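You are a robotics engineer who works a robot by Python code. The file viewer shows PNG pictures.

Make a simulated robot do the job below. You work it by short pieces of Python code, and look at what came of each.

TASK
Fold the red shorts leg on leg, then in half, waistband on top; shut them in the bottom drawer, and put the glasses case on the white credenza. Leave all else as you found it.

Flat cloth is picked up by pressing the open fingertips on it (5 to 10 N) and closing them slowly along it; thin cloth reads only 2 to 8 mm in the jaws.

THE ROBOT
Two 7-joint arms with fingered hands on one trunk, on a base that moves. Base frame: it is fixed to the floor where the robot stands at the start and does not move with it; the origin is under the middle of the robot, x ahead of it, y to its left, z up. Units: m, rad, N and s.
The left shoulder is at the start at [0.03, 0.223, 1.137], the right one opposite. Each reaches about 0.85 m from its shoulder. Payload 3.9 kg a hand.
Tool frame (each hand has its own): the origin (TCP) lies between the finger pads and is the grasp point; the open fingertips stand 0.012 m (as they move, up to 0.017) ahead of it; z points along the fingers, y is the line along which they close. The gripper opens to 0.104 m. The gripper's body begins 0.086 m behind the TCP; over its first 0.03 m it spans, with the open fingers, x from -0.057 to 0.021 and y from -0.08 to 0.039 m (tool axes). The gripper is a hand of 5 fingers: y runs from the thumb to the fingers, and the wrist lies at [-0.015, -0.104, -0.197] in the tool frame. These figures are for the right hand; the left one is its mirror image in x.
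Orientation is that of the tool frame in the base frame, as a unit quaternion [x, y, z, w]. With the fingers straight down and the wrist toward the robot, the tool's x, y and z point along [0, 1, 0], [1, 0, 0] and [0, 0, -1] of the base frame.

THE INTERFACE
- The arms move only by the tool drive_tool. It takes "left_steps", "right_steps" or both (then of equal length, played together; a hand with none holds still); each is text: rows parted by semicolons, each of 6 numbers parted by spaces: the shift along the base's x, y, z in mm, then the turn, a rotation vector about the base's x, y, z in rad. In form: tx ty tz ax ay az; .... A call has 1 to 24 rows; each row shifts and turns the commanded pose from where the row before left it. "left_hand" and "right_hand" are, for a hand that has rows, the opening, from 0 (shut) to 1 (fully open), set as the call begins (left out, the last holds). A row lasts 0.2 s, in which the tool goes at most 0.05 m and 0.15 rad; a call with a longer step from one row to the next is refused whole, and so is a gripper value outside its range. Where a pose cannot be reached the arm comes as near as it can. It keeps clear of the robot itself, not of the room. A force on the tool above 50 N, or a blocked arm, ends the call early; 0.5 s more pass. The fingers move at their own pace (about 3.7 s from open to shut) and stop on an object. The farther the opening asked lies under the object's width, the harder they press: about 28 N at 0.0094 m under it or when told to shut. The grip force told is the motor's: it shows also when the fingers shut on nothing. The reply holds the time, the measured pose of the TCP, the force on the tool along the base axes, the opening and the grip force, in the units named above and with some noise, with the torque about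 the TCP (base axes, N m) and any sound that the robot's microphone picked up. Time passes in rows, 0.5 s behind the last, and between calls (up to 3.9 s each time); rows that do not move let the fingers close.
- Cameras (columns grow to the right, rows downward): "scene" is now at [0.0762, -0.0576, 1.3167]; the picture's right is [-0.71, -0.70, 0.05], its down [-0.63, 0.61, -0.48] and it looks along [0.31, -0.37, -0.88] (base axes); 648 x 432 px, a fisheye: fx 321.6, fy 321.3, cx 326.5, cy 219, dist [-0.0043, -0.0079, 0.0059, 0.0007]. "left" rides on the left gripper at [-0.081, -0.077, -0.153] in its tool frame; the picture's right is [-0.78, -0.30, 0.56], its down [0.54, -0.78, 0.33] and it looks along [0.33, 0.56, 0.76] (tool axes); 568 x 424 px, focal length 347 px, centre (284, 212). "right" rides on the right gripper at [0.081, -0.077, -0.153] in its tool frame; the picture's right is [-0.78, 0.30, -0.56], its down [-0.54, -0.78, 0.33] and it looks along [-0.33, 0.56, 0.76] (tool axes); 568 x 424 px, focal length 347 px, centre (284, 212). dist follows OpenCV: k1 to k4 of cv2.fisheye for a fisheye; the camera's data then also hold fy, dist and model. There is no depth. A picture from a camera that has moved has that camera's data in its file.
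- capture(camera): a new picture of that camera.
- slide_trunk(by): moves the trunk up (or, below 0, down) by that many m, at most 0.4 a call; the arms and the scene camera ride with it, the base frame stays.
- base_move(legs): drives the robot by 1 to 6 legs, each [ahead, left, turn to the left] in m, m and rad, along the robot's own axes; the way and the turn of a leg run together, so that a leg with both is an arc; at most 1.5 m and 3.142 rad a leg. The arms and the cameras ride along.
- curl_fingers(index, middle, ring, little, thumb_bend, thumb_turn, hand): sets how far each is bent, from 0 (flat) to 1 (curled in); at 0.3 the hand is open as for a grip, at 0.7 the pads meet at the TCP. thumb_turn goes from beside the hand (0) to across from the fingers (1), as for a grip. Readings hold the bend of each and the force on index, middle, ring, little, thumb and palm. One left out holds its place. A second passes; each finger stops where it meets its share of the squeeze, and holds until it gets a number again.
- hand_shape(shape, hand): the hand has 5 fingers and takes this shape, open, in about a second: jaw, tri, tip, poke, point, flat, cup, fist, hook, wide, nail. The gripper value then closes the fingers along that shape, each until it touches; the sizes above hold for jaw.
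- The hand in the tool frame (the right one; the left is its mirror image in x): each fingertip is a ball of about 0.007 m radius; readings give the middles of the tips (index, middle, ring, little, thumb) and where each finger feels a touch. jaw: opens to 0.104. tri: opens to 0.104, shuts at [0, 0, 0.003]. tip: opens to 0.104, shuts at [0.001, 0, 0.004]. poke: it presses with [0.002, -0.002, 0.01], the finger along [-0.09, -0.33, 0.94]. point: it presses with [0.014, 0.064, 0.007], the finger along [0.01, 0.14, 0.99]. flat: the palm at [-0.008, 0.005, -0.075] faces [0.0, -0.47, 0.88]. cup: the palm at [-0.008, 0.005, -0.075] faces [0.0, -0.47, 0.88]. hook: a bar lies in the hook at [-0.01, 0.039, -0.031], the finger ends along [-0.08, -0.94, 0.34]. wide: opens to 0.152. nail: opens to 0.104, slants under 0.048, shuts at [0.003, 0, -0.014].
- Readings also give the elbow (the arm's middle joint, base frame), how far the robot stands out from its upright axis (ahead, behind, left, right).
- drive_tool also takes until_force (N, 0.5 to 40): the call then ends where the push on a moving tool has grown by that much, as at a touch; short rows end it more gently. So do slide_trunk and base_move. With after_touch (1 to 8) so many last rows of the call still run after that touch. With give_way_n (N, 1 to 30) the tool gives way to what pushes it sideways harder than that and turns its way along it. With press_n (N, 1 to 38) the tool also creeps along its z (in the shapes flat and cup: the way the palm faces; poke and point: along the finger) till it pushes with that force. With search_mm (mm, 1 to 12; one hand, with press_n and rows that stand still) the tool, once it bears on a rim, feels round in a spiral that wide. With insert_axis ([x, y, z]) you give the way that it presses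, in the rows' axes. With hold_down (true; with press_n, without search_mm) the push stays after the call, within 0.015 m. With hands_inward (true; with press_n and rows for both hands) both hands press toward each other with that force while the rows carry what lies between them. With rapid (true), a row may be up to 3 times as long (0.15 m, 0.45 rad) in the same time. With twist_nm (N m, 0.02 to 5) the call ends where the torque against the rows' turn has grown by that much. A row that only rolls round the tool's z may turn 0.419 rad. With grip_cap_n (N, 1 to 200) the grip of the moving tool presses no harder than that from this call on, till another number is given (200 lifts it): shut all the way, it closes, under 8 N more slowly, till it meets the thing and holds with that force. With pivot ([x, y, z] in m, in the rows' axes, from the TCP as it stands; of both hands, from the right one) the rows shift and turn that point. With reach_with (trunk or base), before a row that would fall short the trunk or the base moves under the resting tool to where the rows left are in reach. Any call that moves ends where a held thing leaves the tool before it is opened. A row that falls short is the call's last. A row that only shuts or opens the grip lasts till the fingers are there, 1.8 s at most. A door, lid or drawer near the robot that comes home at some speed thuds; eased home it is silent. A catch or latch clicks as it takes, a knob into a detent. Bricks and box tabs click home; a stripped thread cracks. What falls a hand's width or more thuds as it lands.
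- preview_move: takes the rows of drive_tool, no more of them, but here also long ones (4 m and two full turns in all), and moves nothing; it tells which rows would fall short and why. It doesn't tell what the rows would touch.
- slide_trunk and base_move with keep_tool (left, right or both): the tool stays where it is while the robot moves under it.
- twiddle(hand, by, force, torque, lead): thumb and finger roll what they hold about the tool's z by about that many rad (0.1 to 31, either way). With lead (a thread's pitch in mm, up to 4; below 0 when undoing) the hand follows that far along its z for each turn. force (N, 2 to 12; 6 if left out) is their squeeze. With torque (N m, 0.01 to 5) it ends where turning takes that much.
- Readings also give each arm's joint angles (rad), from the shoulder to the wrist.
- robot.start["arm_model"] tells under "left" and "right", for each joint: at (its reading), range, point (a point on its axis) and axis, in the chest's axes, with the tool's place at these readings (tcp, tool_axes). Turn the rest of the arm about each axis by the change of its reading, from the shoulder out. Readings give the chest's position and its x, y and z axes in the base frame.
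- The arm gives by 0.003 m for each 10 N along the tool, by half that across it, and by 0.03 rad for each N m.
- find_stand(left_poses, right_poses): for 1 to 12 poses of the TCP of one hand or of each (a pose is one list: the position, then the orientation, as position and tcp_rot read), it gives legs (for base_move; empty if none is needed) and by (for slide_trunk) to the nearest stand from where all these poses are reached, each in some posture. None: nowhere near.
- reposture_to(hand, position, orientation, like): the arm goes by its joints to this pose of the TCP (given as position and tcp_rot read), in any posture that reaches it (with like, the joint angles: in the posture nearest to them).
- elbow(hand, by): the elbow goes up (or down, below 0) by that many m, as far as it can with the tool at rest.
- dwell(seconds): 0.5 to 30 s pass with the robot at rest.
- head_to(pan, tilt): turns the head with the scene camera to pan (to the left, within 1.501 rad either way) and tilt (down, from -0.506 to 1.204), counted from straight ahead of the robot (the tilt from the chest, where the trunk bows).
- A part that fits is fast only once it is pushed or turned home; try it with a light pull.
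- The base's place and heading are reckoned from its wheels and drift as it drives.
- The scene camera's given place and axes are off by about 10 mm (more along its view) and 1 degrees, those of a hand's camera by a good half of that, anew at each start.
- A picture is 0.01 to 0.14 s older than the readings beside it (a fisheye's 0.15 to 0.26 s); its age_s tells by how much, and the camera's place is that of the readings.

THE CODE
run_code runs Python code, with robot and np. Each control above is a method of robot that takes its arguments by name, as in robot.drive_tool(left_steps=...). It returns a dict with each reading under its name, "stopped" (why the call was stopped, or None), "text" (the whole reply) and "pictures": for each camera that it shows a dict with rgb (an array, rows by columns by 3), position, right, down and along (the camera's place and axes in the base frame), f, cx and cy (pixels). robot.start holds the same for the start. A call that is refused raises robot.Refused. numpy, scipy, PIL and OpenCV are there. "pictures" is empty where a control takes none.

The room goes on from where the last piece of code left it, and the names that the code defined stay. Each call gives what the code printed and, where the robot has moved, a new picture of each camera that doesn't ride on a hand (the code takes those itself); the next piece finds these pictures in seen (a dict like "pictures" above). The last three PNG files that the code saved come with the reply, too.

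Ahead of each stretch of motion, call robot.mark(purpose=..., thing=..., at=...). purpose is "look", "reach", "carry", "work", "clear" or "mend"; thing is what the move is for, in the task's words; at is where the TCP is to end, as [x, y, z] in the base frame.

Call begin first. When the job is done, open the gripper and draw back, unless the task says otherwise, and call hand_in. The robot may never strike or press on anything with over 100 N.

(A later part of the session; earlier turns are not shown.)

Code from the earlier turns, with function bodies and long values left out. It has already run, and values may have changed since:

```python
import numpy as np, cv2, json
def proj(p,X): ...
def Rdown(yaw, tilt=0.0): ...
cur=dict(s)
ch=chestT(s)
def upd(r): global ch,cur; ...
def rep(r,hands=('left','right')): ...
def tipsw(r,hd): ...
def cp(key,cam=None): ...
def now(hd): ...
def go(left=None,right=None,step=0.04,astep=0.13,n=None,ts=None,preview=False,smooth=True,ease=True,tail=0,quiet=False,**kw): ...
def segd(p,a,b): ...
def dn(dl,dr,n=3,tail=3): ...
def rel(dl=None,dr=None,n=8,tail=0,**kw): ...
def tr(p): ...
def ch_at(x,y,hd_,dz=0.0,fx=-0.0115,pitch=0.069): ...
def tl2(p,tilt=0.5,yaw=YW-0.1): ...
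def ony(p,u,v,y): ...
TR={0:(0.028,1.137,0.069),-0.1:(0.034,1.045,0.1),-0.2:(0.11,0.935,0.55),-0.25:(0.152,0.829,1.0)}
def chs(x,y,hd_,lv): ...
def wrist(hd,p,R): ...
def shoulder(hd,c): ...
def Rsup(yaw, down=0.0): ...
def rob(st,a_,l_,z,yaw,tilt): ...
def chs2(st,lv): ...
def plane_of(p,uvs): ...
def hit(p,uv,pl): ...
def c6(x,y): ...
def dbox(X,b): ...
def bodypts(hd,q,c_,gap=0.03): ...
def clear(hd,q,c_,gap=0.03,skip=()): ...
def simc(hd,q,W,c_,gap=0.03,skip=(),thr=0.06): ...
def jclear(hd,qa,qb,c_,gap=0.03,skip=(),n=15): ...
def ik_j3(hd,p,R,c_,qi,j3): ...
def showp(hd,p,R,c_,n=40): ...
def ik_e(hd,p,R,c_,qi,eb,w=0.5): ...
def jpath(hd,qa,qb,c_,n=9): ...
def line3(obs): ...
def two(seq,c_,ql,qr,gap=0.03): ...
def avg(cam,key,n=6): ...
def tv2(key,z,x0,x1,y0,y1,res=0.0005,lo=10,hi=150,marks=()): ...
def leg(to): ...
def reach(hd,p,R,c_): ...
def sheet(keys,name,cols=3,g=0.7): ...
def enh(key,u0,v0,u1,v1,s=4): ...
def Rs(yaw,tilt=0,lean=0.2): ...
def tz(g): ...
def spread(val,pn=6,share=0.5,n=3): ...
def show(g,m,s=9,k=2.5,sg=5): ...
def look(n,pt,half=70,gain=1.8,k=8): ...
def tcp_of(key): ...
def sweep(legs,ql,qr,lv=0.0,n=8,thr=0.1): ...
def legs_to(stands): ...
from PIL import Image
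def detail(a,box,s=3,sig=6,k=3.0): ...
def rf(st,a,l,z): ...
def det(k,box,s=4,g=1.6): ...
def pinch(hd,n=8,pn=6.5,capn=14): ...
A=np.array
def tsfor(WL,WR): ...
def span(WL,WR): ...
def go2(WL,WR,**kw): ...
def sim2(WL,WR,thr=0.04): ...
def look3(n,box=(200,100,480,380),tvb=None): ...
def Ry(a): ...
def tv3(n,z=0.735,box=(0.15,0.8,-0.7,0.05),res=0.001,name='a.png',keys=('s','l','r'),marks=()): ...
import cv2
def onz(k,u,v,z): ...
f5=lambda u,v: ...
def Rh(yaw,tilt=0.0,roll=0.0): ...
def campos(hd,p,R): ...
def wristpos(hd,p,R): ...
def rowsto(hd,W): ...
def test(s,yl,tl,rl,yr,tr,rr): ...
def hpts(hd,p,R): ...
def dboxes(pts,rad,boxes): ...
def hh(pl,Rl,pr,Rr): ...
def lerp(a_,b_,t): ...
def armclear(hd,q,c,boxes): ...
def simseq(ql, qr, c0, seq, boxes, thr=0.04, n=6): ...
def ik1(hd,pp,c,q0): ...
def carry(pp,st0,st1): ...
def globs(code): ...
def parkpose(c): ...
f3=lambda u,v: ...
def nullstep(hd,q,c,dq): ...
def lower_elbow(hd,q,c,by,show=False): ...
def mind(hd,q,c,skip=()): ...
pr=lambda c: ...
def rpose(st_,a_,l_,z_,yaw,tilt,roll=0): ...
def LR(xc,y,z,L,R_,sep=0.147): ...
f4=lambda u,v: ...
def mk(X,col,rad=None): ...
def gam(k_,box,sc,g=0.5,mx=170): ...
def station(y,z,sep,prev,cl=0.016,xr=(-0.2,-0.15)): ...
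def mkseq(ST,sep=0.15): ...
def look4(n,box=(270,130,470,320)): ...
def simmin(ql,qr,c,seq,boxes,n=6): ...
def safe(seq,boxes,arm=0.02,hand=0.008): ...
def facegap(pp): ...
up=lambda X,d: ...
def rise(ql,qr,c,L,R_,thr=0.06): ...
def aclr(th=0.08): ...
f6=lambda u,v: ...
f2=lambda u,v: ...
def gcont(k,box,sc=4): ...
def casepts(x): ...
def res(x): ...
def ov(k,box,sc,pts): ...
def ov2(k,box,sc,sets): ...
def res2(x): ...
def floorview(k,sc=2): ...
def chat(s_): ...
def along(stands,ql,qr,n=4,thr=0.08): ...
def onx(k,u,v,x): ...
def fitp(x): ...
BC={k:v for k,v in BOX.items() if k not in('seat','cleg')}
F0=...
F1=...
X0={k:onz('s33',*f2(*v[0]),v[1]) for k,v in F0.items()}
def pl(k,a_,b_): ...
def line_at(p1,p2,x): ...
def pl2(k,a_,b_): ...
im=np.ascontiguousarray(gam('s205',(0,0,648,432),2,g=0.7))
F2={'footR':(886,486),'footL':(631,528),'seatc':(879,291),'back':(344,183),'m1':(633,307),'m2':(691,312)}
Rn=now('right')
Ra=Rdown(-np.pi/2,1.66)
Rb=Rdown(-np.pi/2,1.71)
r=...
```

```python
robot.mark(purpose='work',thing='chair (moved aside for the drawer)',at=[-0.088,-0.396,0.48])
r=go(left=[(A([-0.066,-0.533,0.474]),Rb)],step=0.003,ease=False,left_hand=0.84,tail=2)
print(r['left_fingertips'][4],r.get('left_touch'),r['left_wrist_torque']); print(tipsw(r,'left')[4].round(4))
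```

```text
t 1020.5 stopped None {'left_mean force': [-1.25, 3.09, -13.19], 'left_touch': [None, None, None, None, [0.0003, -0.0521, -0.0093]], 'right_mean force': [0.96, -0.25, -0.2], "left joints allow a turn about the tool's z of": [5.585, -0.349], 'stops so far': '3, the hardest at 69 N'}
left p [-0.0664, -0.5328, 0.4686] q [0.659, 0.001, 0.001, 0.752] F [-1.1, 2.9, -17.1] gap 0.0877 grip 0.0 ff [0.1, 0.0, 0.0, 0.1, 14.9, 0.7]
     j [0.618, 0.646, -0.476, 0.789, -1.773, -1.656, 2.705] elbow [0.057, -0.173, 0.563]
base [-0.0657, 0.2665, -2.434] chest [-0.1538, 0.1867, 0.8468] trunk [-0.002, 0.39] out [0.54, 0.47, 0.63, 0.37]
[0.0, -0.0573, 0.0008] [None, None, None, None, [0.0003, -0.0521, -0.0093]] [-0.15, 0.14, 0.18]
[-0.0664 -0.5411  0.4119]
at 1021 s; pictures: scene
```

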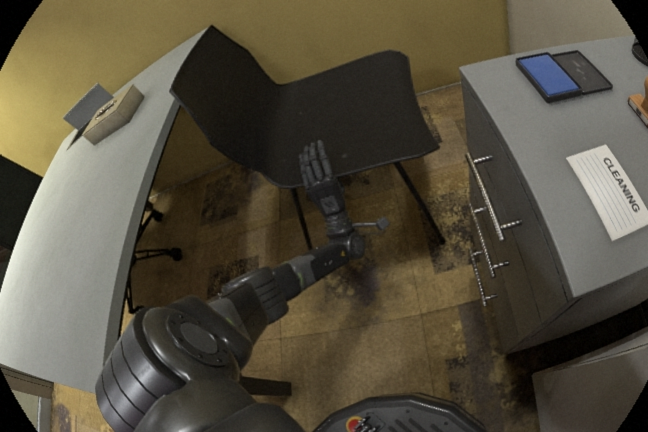

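```python
r=upd(robot.drive_tool(left_steps='0 0 4 0 0 0; 0 2 3 0 0 0; -1 5 1 0 0 0; -1 7 0 0 0 0; -1.5 8 0 0 0 0; -1.5 8 0 0 0 0; -1 8 0 0 0 0')); rep(r,['left'])
print(r['left_fingertips'][4],r.get('left_touch'),r['left_wrist_torque']); print(tipsw(r,'left')[4].round(4))
avg('scene','s207',8)
def chairpic(k):
    im=np.ascontiguousarray(gam(k,(150,0,520,330),3,g=0.7))
    for kk,X in X0.items():
        u=(proj(cp(k),X+[-0.002,-0.003,0])[0]-[150,0]+0.5)*3; cv2.circle(im,(int(u[0]),int(u[1])),7,(255,0,0),1)
    for kk in F2:
        X=onz('s205',*f2(*F2[kk]),F0[kk][1]); u=(proj(cp(k),X)[0]-[150,0]+0.5)*3; cv2.circle(im,(int(u[0]),int(u[1])),7,(0,255,255),1)
    return im
Image.fromarray(chairpic('s207')).save('a.png')
```

```text
t 1022.5 stopped None {'left_touch': [None, None, None, None, [-0.0002, -0.0494, -0.0068]], "left joints allow a turn about the tool's z of": [5.236, -0.524], 'stops so far': '3, the hardest at 69 N'}
left p [-0.0718, -0.4971, 0.4754] q [0.656, 0.001, 0.002, 0.755] F [-1.1, -4.0, -27.8] gap 0.0874 grip 0.0 ff [0.0, 0.0, 0.1, 0.1, 25.8, 0.0]
     j [0.497, 0.67, -0.464, 0.998, -1.77, -1.703, 2.576] elbow [0.085, -0.158, 0.565]
base [-0.0657, 0.2665, -2.434] chest [-0.1537, 0.185, 0.8469] trunk [-0.002, 0.39] out [0.52, 0.47, 0.6, 0.37]
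[-0.0003, -0.054, 0.0011] [None, None, None, None, [-0.0002, -0.0494, -0.0068]] [-0.44, 0.13, 0.22]
[-0.072  -0.5057  0.4221]
at 1022 s; pictures: scene, a.png
```

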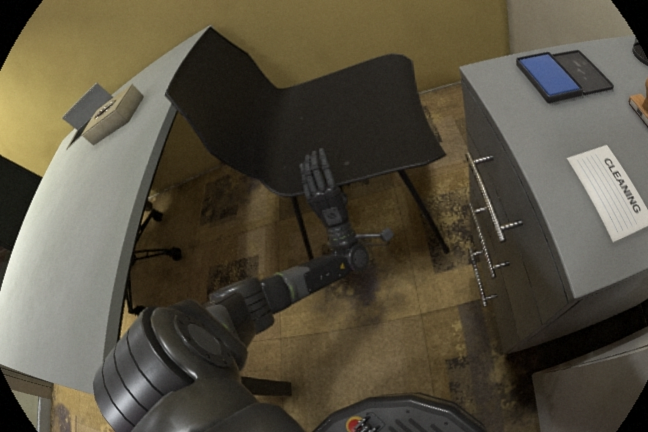

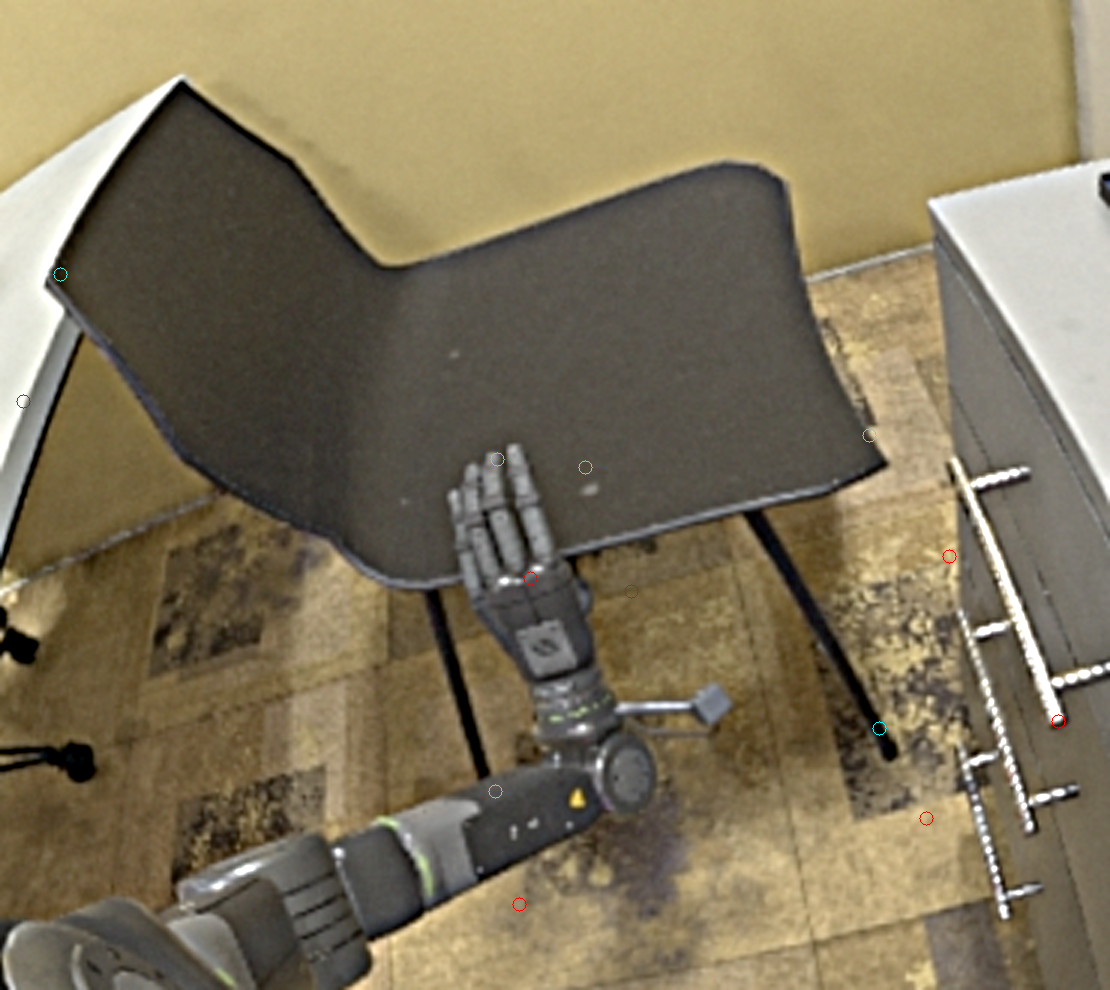

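```python
r=rel(dl=[-7,52,0],n=5); tc=r['left_touch'][4]; print(tc)
if not r['stopped'] and tc is not None and tc[2]<-0.002 and r['left_force'][2]<-18:
    r=rel(dl=[-7,49,0],n=5); tc=r['left_touch'][4]; print(tc)
    if not r['stopped']:
        Ln=now('left')
        r=upd(robot.drive_tool(left_steps='; '.join(['0 0 -3.5 0.008 0 0']*6))); rep(r,['left']); print(r.get('left_touch'),r.get('heard'))
avg('scene','s208',10); Image.fromarray(chairpic('s208')).save('a.png'); aclr()
```

```text
t 1024.0 stopped None {'left_touch': [None, None, None, None, [0.001, -0.0527, -0.0086]], "left joints allow a turn about the tool's z of": [5.061, -0.698], 'stops so far': '3, the hardest at 69 N'}
left p [-0.0778, -0.4451, 0.4751] q [0.655, 0.0, 0.002, 0.755] F [-0.8, -4.9, -28.5] gap 0.0887 grip 0.1 ff [0.1, 0.0, 0.1, 0.1, 26.0, 0.1]
     j [0.384, 0.66, -0.473, 1.173, -1.798, -1.773, 2.459] elbow [0.107, -0.136, 0.564]
base [-0.0657, 0.2664, -2.434] chest [-0.1537, 0.1854, 0.8469] trunk [-0.002, 0.39] out [0.49, 0.47, 0.56, 0.37]
[0.001, -0.0527, -0.0086]
t 1025.4 stopped None {'left_touch': [None, None, None, None, [0.0004, -0.0508, -0.0061]], "left joints allow a turn about the tool's z of": [5.061, -0.873], 'stops so far': '3, the hardest at 69 N'}
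left p [-0.0853, -0.3968, 0.4755] q [0.655, 0.001, 0.003, 0.755] F [-0.9, -4.1, -28.2] gap 0.0883 grip 0.1 ff [0.0, 0.0, 0.0, 0.0, 26.0, 0.1]
     j [0.283, 0.602, -0.428, 1.299, -1.894, -1.794, 2.37] elbow [0.119, -0.106, 0.557]
base [-0.0657, 0.2665, -2.434] chest [-0.1538, 0.1858, 0.8467] trunk [-0.002, 0.39] out [0.46, 0.47, 0.51, 0.37]
[0.0004, -0.0508, -0.0061]
t 1027.2 stopped None {'left_touch': [None, None, None, [0.0469, 0.0196, -0.0673], [-0.0004, -0.0436, -0.0055]], "left joints allow a turn about the tool's z of": [5.061, -0.698], 'stops so far': '3, the hardest at 69 N'}
left p [-0.0858, -0.3921, 0.4605] q [0.674, -0.001, 0.006, 0.738] F [-0.5, 6.9, -7.7] gap 0.0871 grip 0.1 ff [0.0, 0.0, 0.0, 11.0, 15.3, 2.4]
     j [0.279, 0.581, -0.436, 1.283, -1.873, -1.772, 2.375] elbow [0.117, -0.1, 0.553]
base [-0.0657, 0.2666, -2.434] chest [-0.1537, 0.1886, 0.8472] trunk [-0.002, 0.39] out [0.46, 0.47, 0.51, 0.37]
[None, None, None, [0.0469, 0.0196, -0.0673], [-0.0004, -0.0436, -0.0055]] None
{'left': {}, 'right': {}}
at 1027 s; pictures: scene, a.png
```

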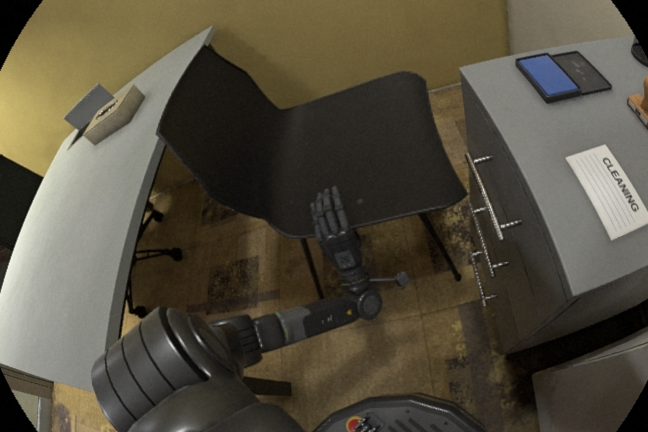

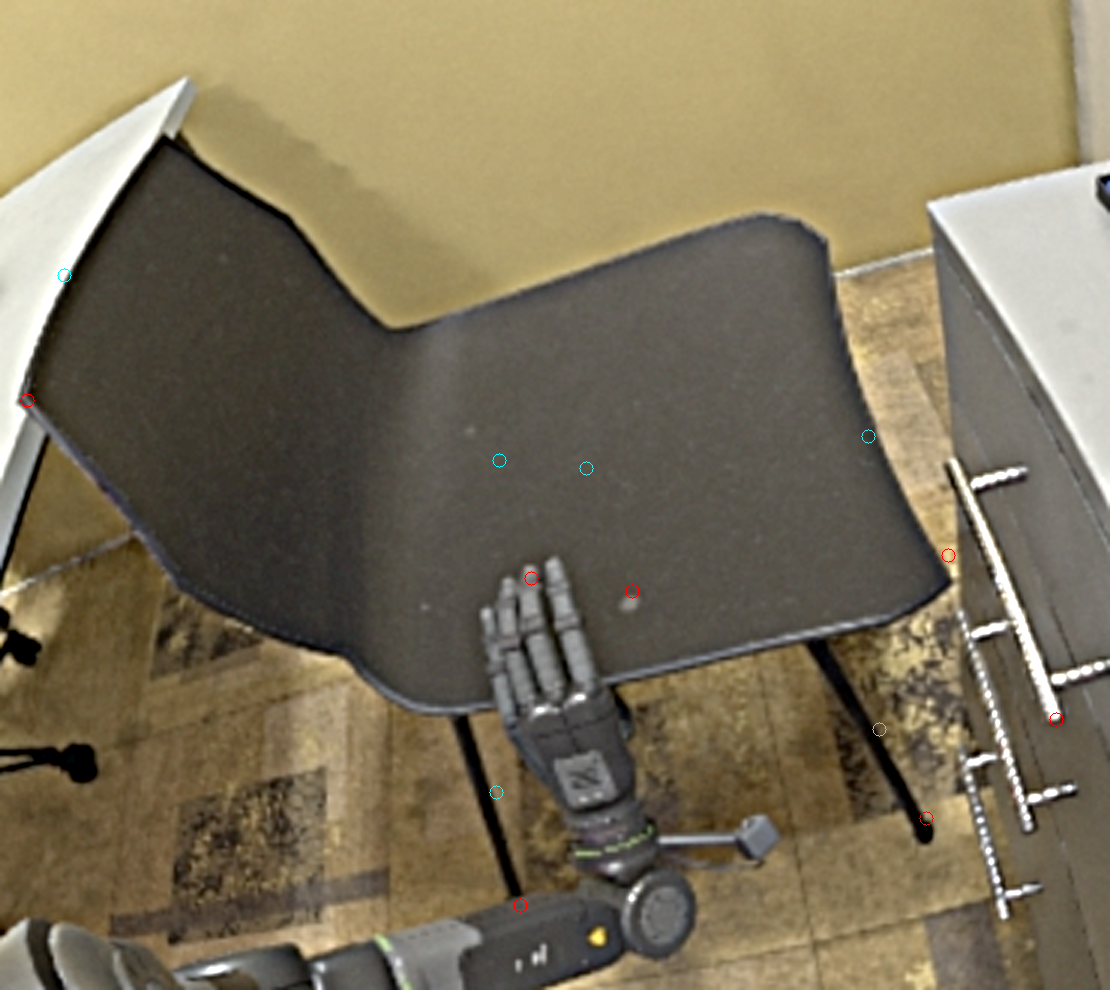

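```python
Ln=now('left'); Rn=now('right')
WX=[(Ln[0]+[0,0.012,-0.002],Rdown(-np.pi/2,1.62)),(A([-0.086,-0.33,0.456]),Rdown(-np.pi/2,1.52)),(A([-0.10,-0.255,0.455]),Rdown(-1.65,1.35))]
simseq(A(cur['left_joint angles']),A(cur['right_joint angles']),ch,[(None,w,Rn) for w in WX],BC,0.07); go(left=WX,preview=True)
robot.mark(purpose='clear',thing='chair (moved aside for the drawer)',at=[-0.10,-0.255,0.455])
r=upd(robot.drive_tool(left_steps='0 0 0 0 0 0; 0 0 0 0 0 0',left_hand=1.0)); rep(r,['left']); print(r.get('left_touch'))
```

```text
l [-0.086 -0.38   0.458] [ 0.24  0.58 -0.44  1.35 -1.86 -1.76  2.35] mrg 0.25 err 0.000 elb [ 0.13 -0.09  0.55]
   r [-0.314  0.451  0.334] [-1.03  0.27  0.16  2.09  0.06  0.01  0.24] mrg 0.12 err 0.000 elb [-0.14  0.61  0.81]
      hh 0.585 {'rh:cred': 0.065, 'rh:chand': 0.037}
   l [-0.086 -0.33   0.456] [ 0.12  0.56 -0.47  1.53 -1.86 -1.76  2.24] mrg 0.25 err 0.000 elb [ 0.15 -0.07  0.56]
   r [-0.314  0.451  0.334] [-1.03  0.27  0.16  2.09  0.06  0.01  0.24] mrg 0.12 err 0.000 elb [-0.14  0.61  0.81]
      hh 0.523 {'rh:cred': 0.065, 'rh:chand': 0.037}
   l [-0.1   -0.255  0.455] [-0.03  0.55 -0.56  1.76 -1.87 -1.73  2.13] mrg 0.28 err 0.000 elb [ 0.18 -0.04  0.58]
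   r [-0.314  0.451  0.334] [-1.03  0.27  0.16  2.09  0.06  0.01  0.24] mrg 0.12 err 0.000 elb [-0.14  0.61  0.81]
      hh 0.435 {'rh:cred': 0.065, 'rh:chand': 0.037, 'la:table': 0.065, 'la:tleg': 0.064}
5 rows: ['every row is in reach']
t 1030.3 stopped None {'left_mean force': [-1.74, 1.31, -1.9], 'left_touch': [None, None, None, [0.0469, 0.021, -0.0669], None], 'right_mean force': [0.81, -0.29, -0.28], "left joints allow a turn about the tool's z of": [5.061, -0.698], 'stops so far': '3, the hardest at 69 N'}
left p [-0.0859, -0.3925, 0.4613] q [0.672, 0.002, -0.002, 0.74] F [-1.9, 1.9, -0.6] gap 0.1017 grip 0.1 ff [0.1, 0.0, 0.0, 2.0, 0.0, 0.0]
     j [0.283, 0.579, -0.436, 1.276, -1.873, -1.775, 2.396] elbow [0.116, -0.101, 0.553]
base [-0.0657, 0.2665, -2.434] chest [-0.1538, 0.1891, 0.8472] trunk [-0.001, 0.39] out [0.46, 0.47, 0.51, 0.37]
[None, None, None, [0.0469, 0.021, -0.0669], None]
at 1030 s; pictures: scene
```

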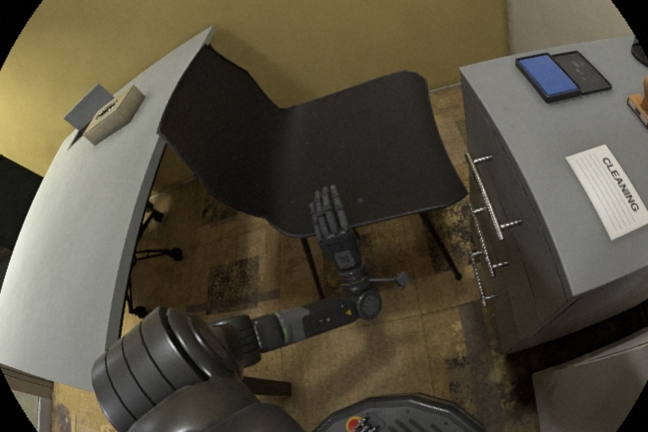

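```python
WX[2]=(A([-0.105,-0.27,0.455]),Rdown(-1.6,1.45))
r=go(left=WX,step=0.022,astep=0.06); aclr(); print(r.get('left_touch'))
st=tuple(cur['robot x, y, heading']); Ln=now('left'); Rn=now('right')
TR['t']=[0.06,1.0,0.26]; c1=chs(*st,'t'); TR['t']=[0.028,1.137,0.069]; c2=chs(*st,'t')
simseq(A(cur['left_joint angles']),A(cur['right_joint angles']),ch,[(c1,up(Ln,0.122),up(Rn,0.122)),(c2,up(Ln,0.252),up(Rn,0.252))],BC,0.07)
avg('scene','s209',10); Image.fromarray(chairpic('s209')).save('a.png')
```

```text
t 1033.1 stopped None {"left joints allow a turn about the tool's z of": [4.712, -1.222], 'stops so far': '3, the hardest at 69 N'}
left p [-0.1054, -0.2729, 0.4548] q [0.748, -0.009, -0.009, 0.664] F [-1.2, 0.4, -1.8] gap 0.1017 grip 0.2 ff [0.0, 0.0, 0.1, 0.0, 0.0, 0.0]
     j [0.03, 0.468, -0.476, 1.637, -1.948, -1.724, 2.168] elbow [0.152, -0.026, 0.559]
base [-0.0657, 0.2665, -2.434] chest [-0.1535, 0.1894, 0.8476] trunk [-0.001, 0.39] out [0.4, 0.47, 0.44, 0.37]
{'left': {}, 'right': {}}
None
   l [-0.105 -0.273  0.577] [ 0.07  0.37 -0.53  1.27 -1.89 -1.68  2.26] mrg 0.33 err 0.000 elb [ 0.14 -0.    0.69]
   r [-0.314  0.451  0.456] [-0.98  0.34  0.1   2.05  0.09 -0.25  0.26] mrg 0.17 err 0.000 elb [-0.11  0.66  0.88]
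      hh 0.459 {'rh:cred': 0.065, 'rh:chand': 0.037, 'la:table': 0.043}
   l [-0.105 -0.273  0.707] [-0.02  0.35 -0.56  1.16 -1.86 -1.66  2.28] mrg 0.34 err 0.000 elb [0.13 0.01 0.82]
   r [-0.314  0.451  0.586] [-1.07  0.3   0.12  2.04  0.24 -0.35  0.07] mrg 0.08 err 0.000 elb [-0.09  0.67  0.99]
      hh 0.459 {'la:table': 0.044, 'rh:cred': 0.065, 'rh:chand': 0.037}
at 1033 s; pictures: scene, a.png
```

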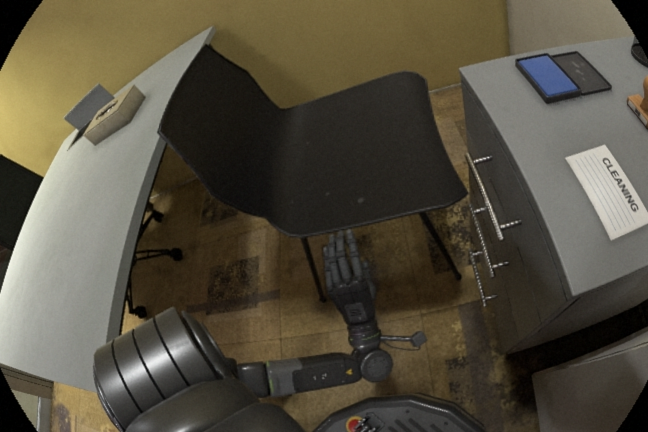

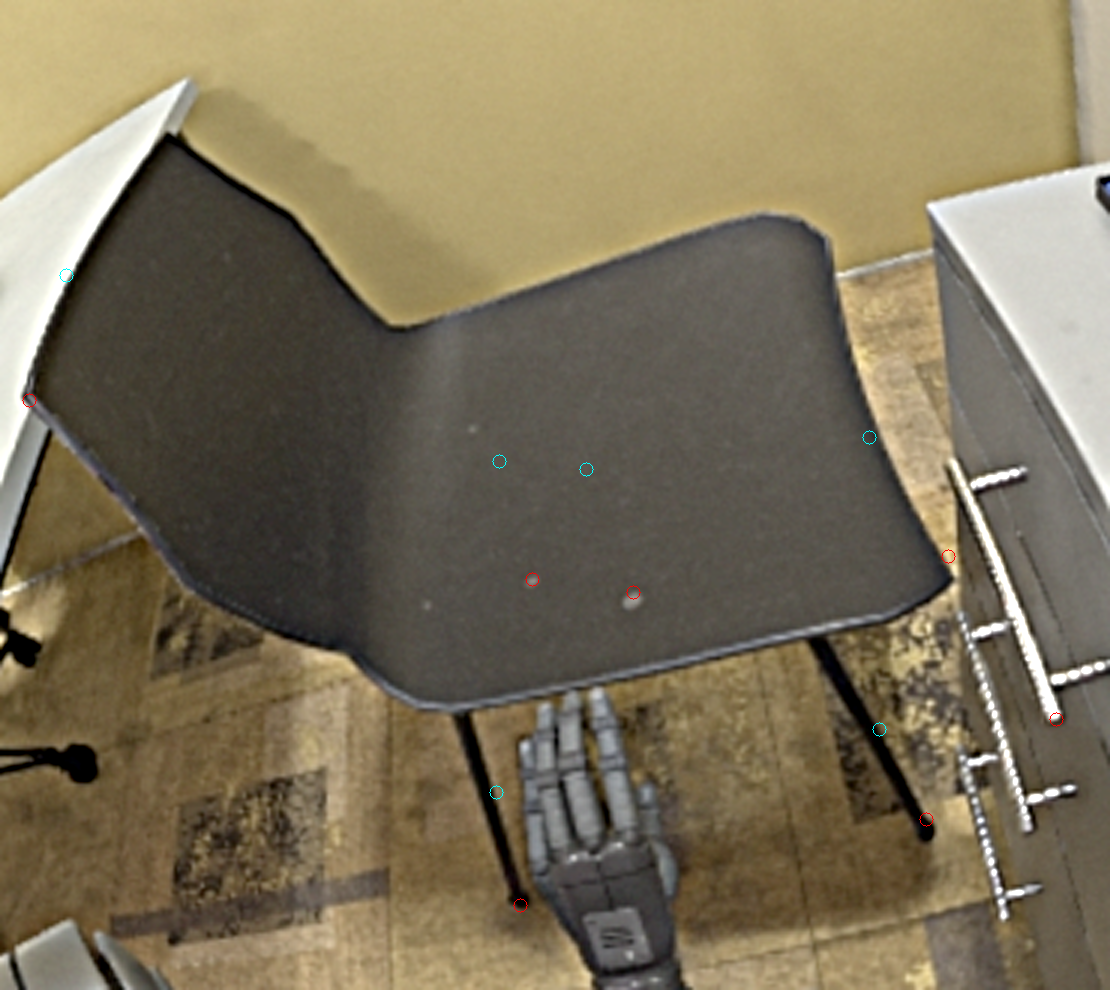

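```python
robot.mark(purpose='clear',thing='chair (moved aside for the drawer)',at=[-0.105,-0.273,0.70])
r=upd(robot.slide_trunk(by=0.24)); rep(r); aclr()
print({k:v for k,v in clear('right',A(cur['right_joint angles']),ch).items() if v[0]<0.1})
avg('scene','s210',10)
upd(robot.head_to(pan=-0.3,tilt=0.85)); avg('scene','s211',10)
Image.fromarray(np.vstack([np.hstack([gam('s210',(0,0,648,432),1,g=0.8),gam('scene0',(0,0,648,432),1,g=0.8)])])).save('a.png')
Image.fromarray(gam('s211',(0,0,648,432),2,g=0.8)).save('b.png')
Image.fromarray(np.hstack([tv2(k,0.657,-0.95,-0.35,-0.5,0.0,res=0.001,lo=0,hi=180) for k in('scene0','s161','s211')])).save('c.png')
```

```text
t 1036.7 stopped None {'stops so far': '3, the hardest at 69 N'}
left p [-0.1051, -0.2715, 0.6938] q [0.748, -0.01, -0.009, 0.664] F [-1.5, 0.4, -1.9] gap 0.1017 grip 0.1 ff [0.1, 0.0, 0.1, 0.0, 0.0, 0.0]
     j [-0.009, 0.368, -0.593, 1.176, -1.838, -1.682, 2.272] elbow [0.133, -0.0, 0.814]
right p [-0.3137, 0.4513, 0.5733] q [0.909, -0.414, 0.014, -0.034] F [0.9, -0.3, -0.3] gap 0.04 grip 0.1 ff [0.0, 0.0, 0.2, 0.2, 0.0, 0.0]
     j [-1.084, 0.339, 0.094, 2.051, 0.127, -0.328, 0.22] elbow [-0.098, 0.676, 0.983]
base [-0.0657, 0.2665, -2.434] chest [-0.058, 0.2711, 1.1261] trunk [-0.241, 0.15] out [0.4, 0.4, 0.42, 0.4]
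{'left': {'table': 0.073}, 'right': {}}
{'cred': (0.062, 'hand'), 'chand': (0.039, 'hand')}
at 1038 s; pictures: scene, a.png, b.png, c.png
```

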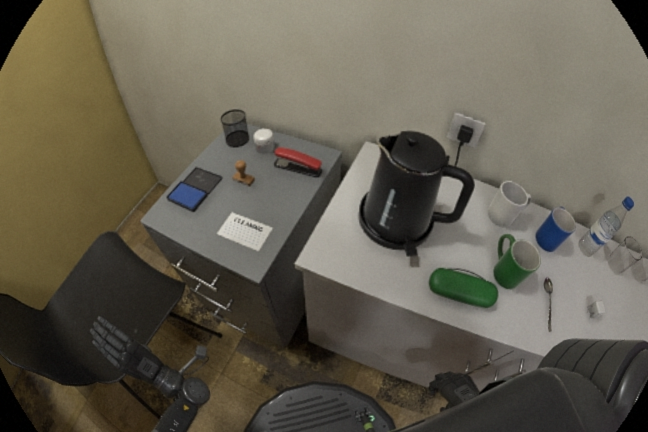

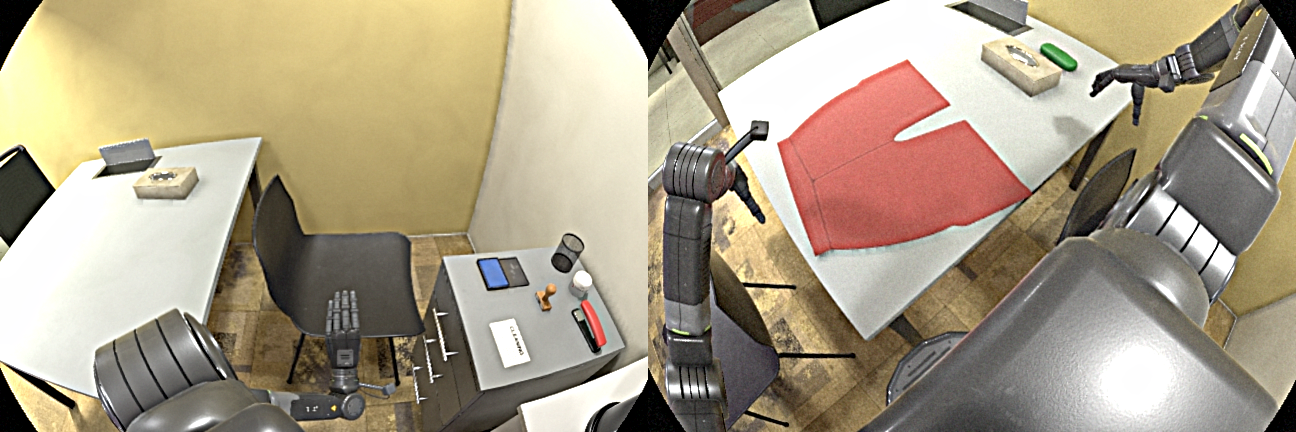

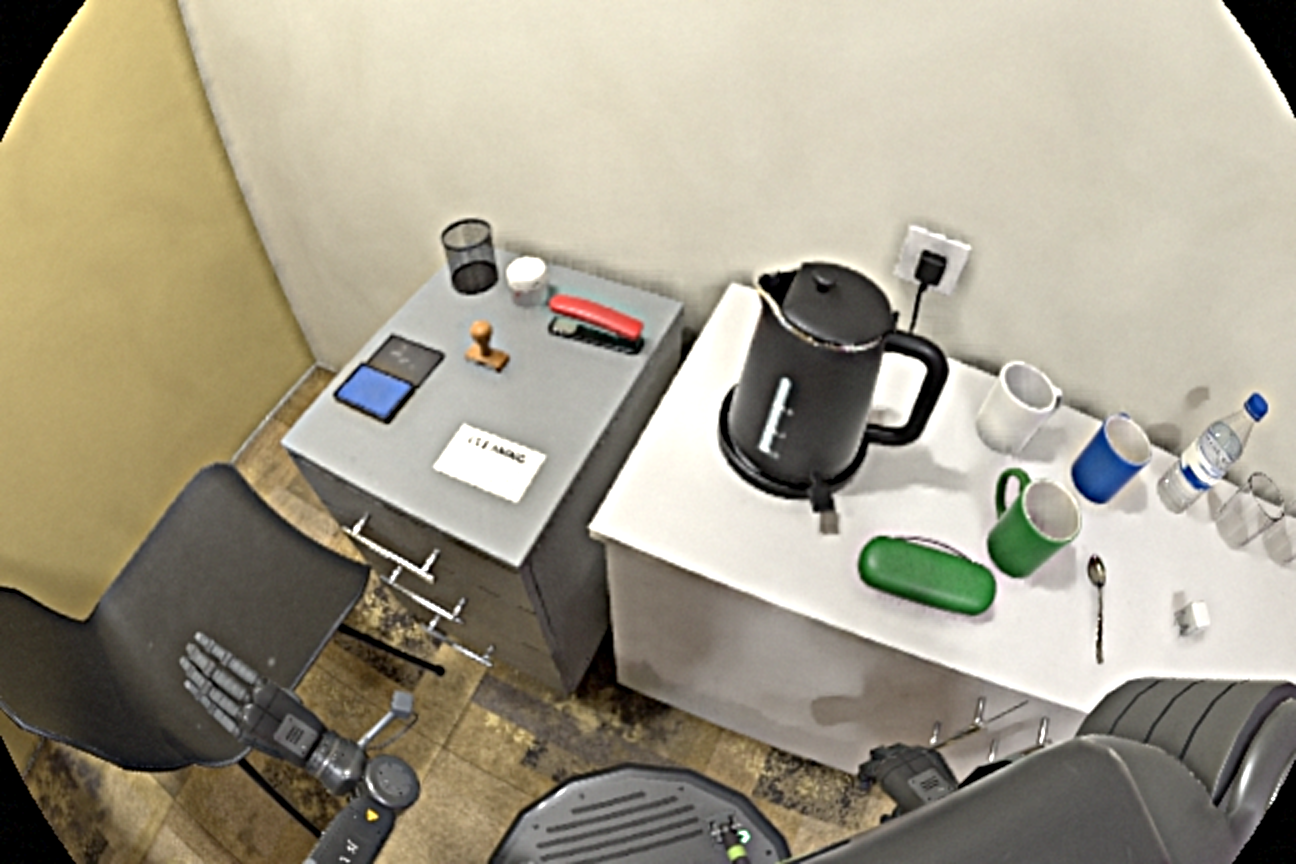

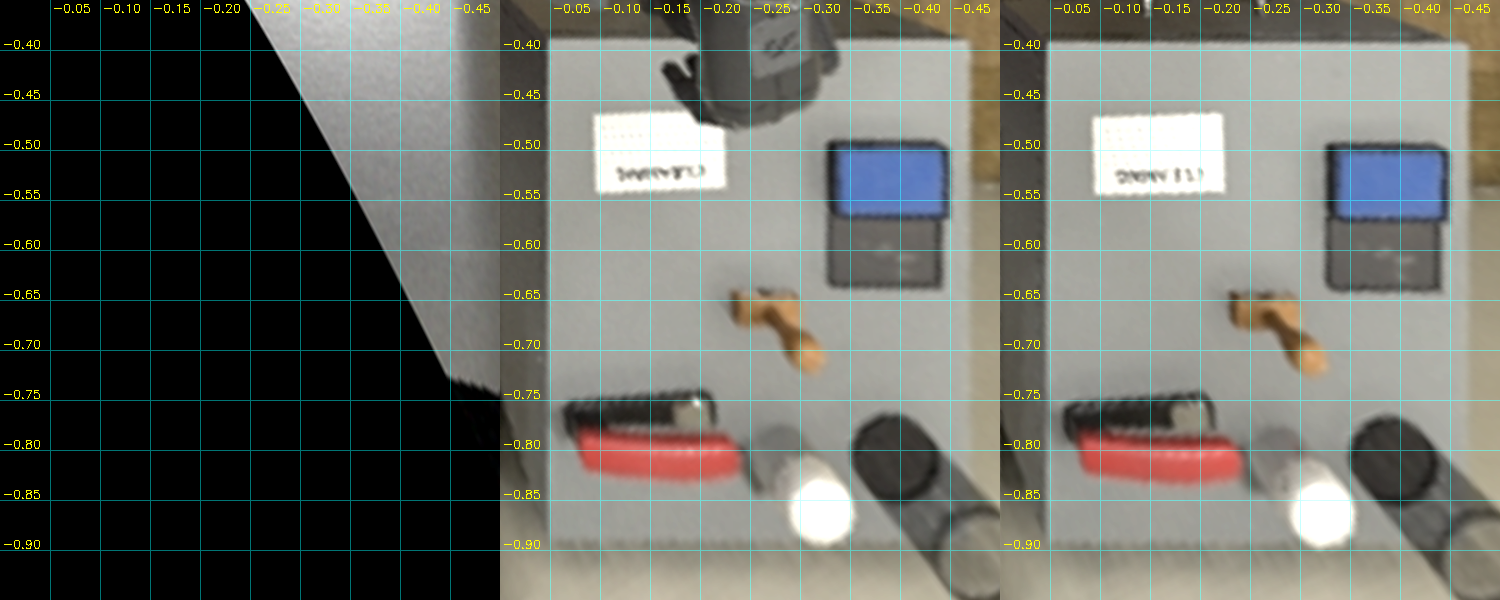

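```python
print('tissue start',onz('scene0',1031-648,96,0.73).round(3),'now',onz('s210',186,199,0.73).round(3))
print('chair back far corner start',onz('scene0',1134-648,149,0.81).round(3),'now',onz('s210',277,175,0.81).round(3))
a_=cv2.resize(gam('s33',(420,20,520,220),4,g=0.7),(400,800)); b_=cv2.resize(gam('s209',(440,135,540,335),4,g=0.7),(400,800))
for k,im,o_ in(('s33',a_,(420,20)),('s209',b_,(440,135))):
    for z_ in(0.57,0.402,0.17):
        u=(proj(cp(k),[-0.353,-0.17,z_])[0]-o_+0.5)*4; cv2.circle(im,(int(u[0]),int(u[1])),8,(255,0,0),1)
Image.fromarray(np.hstack([a_,b_])).save('a.png')
```

```text
tissue start [ 0.467 -0.716  0.73 ] now [ 0.458 -0.721  0.73 ]
chair back far corner start [ 0.132 -0.692  0.81 ] now [ 0.102 -0.708  0.81 ]
at 1038 s; pictures: a.png
```

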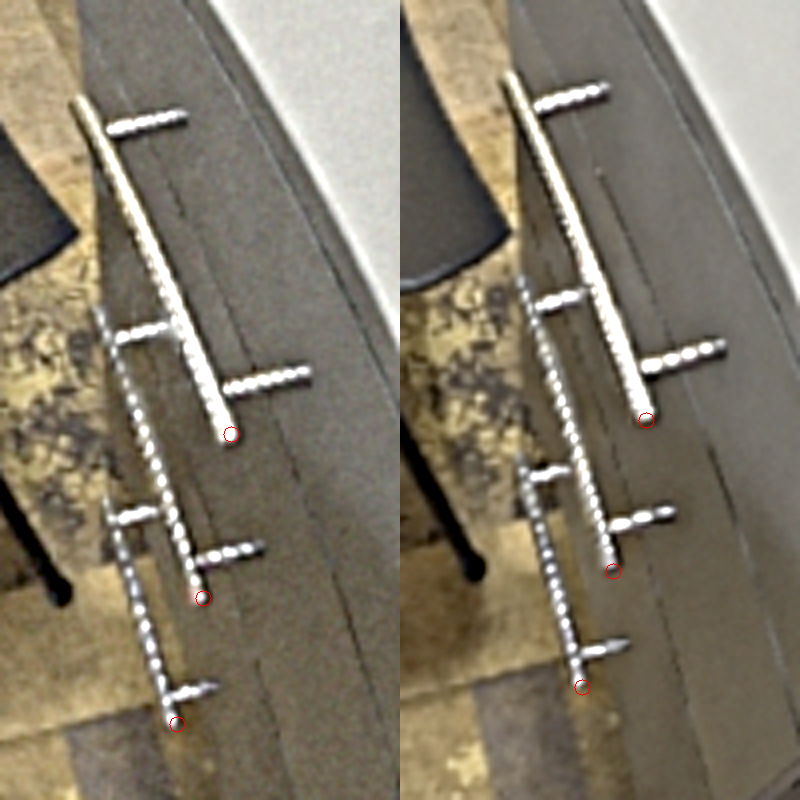

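Request:
hand_in()

```text
Handed in.
```

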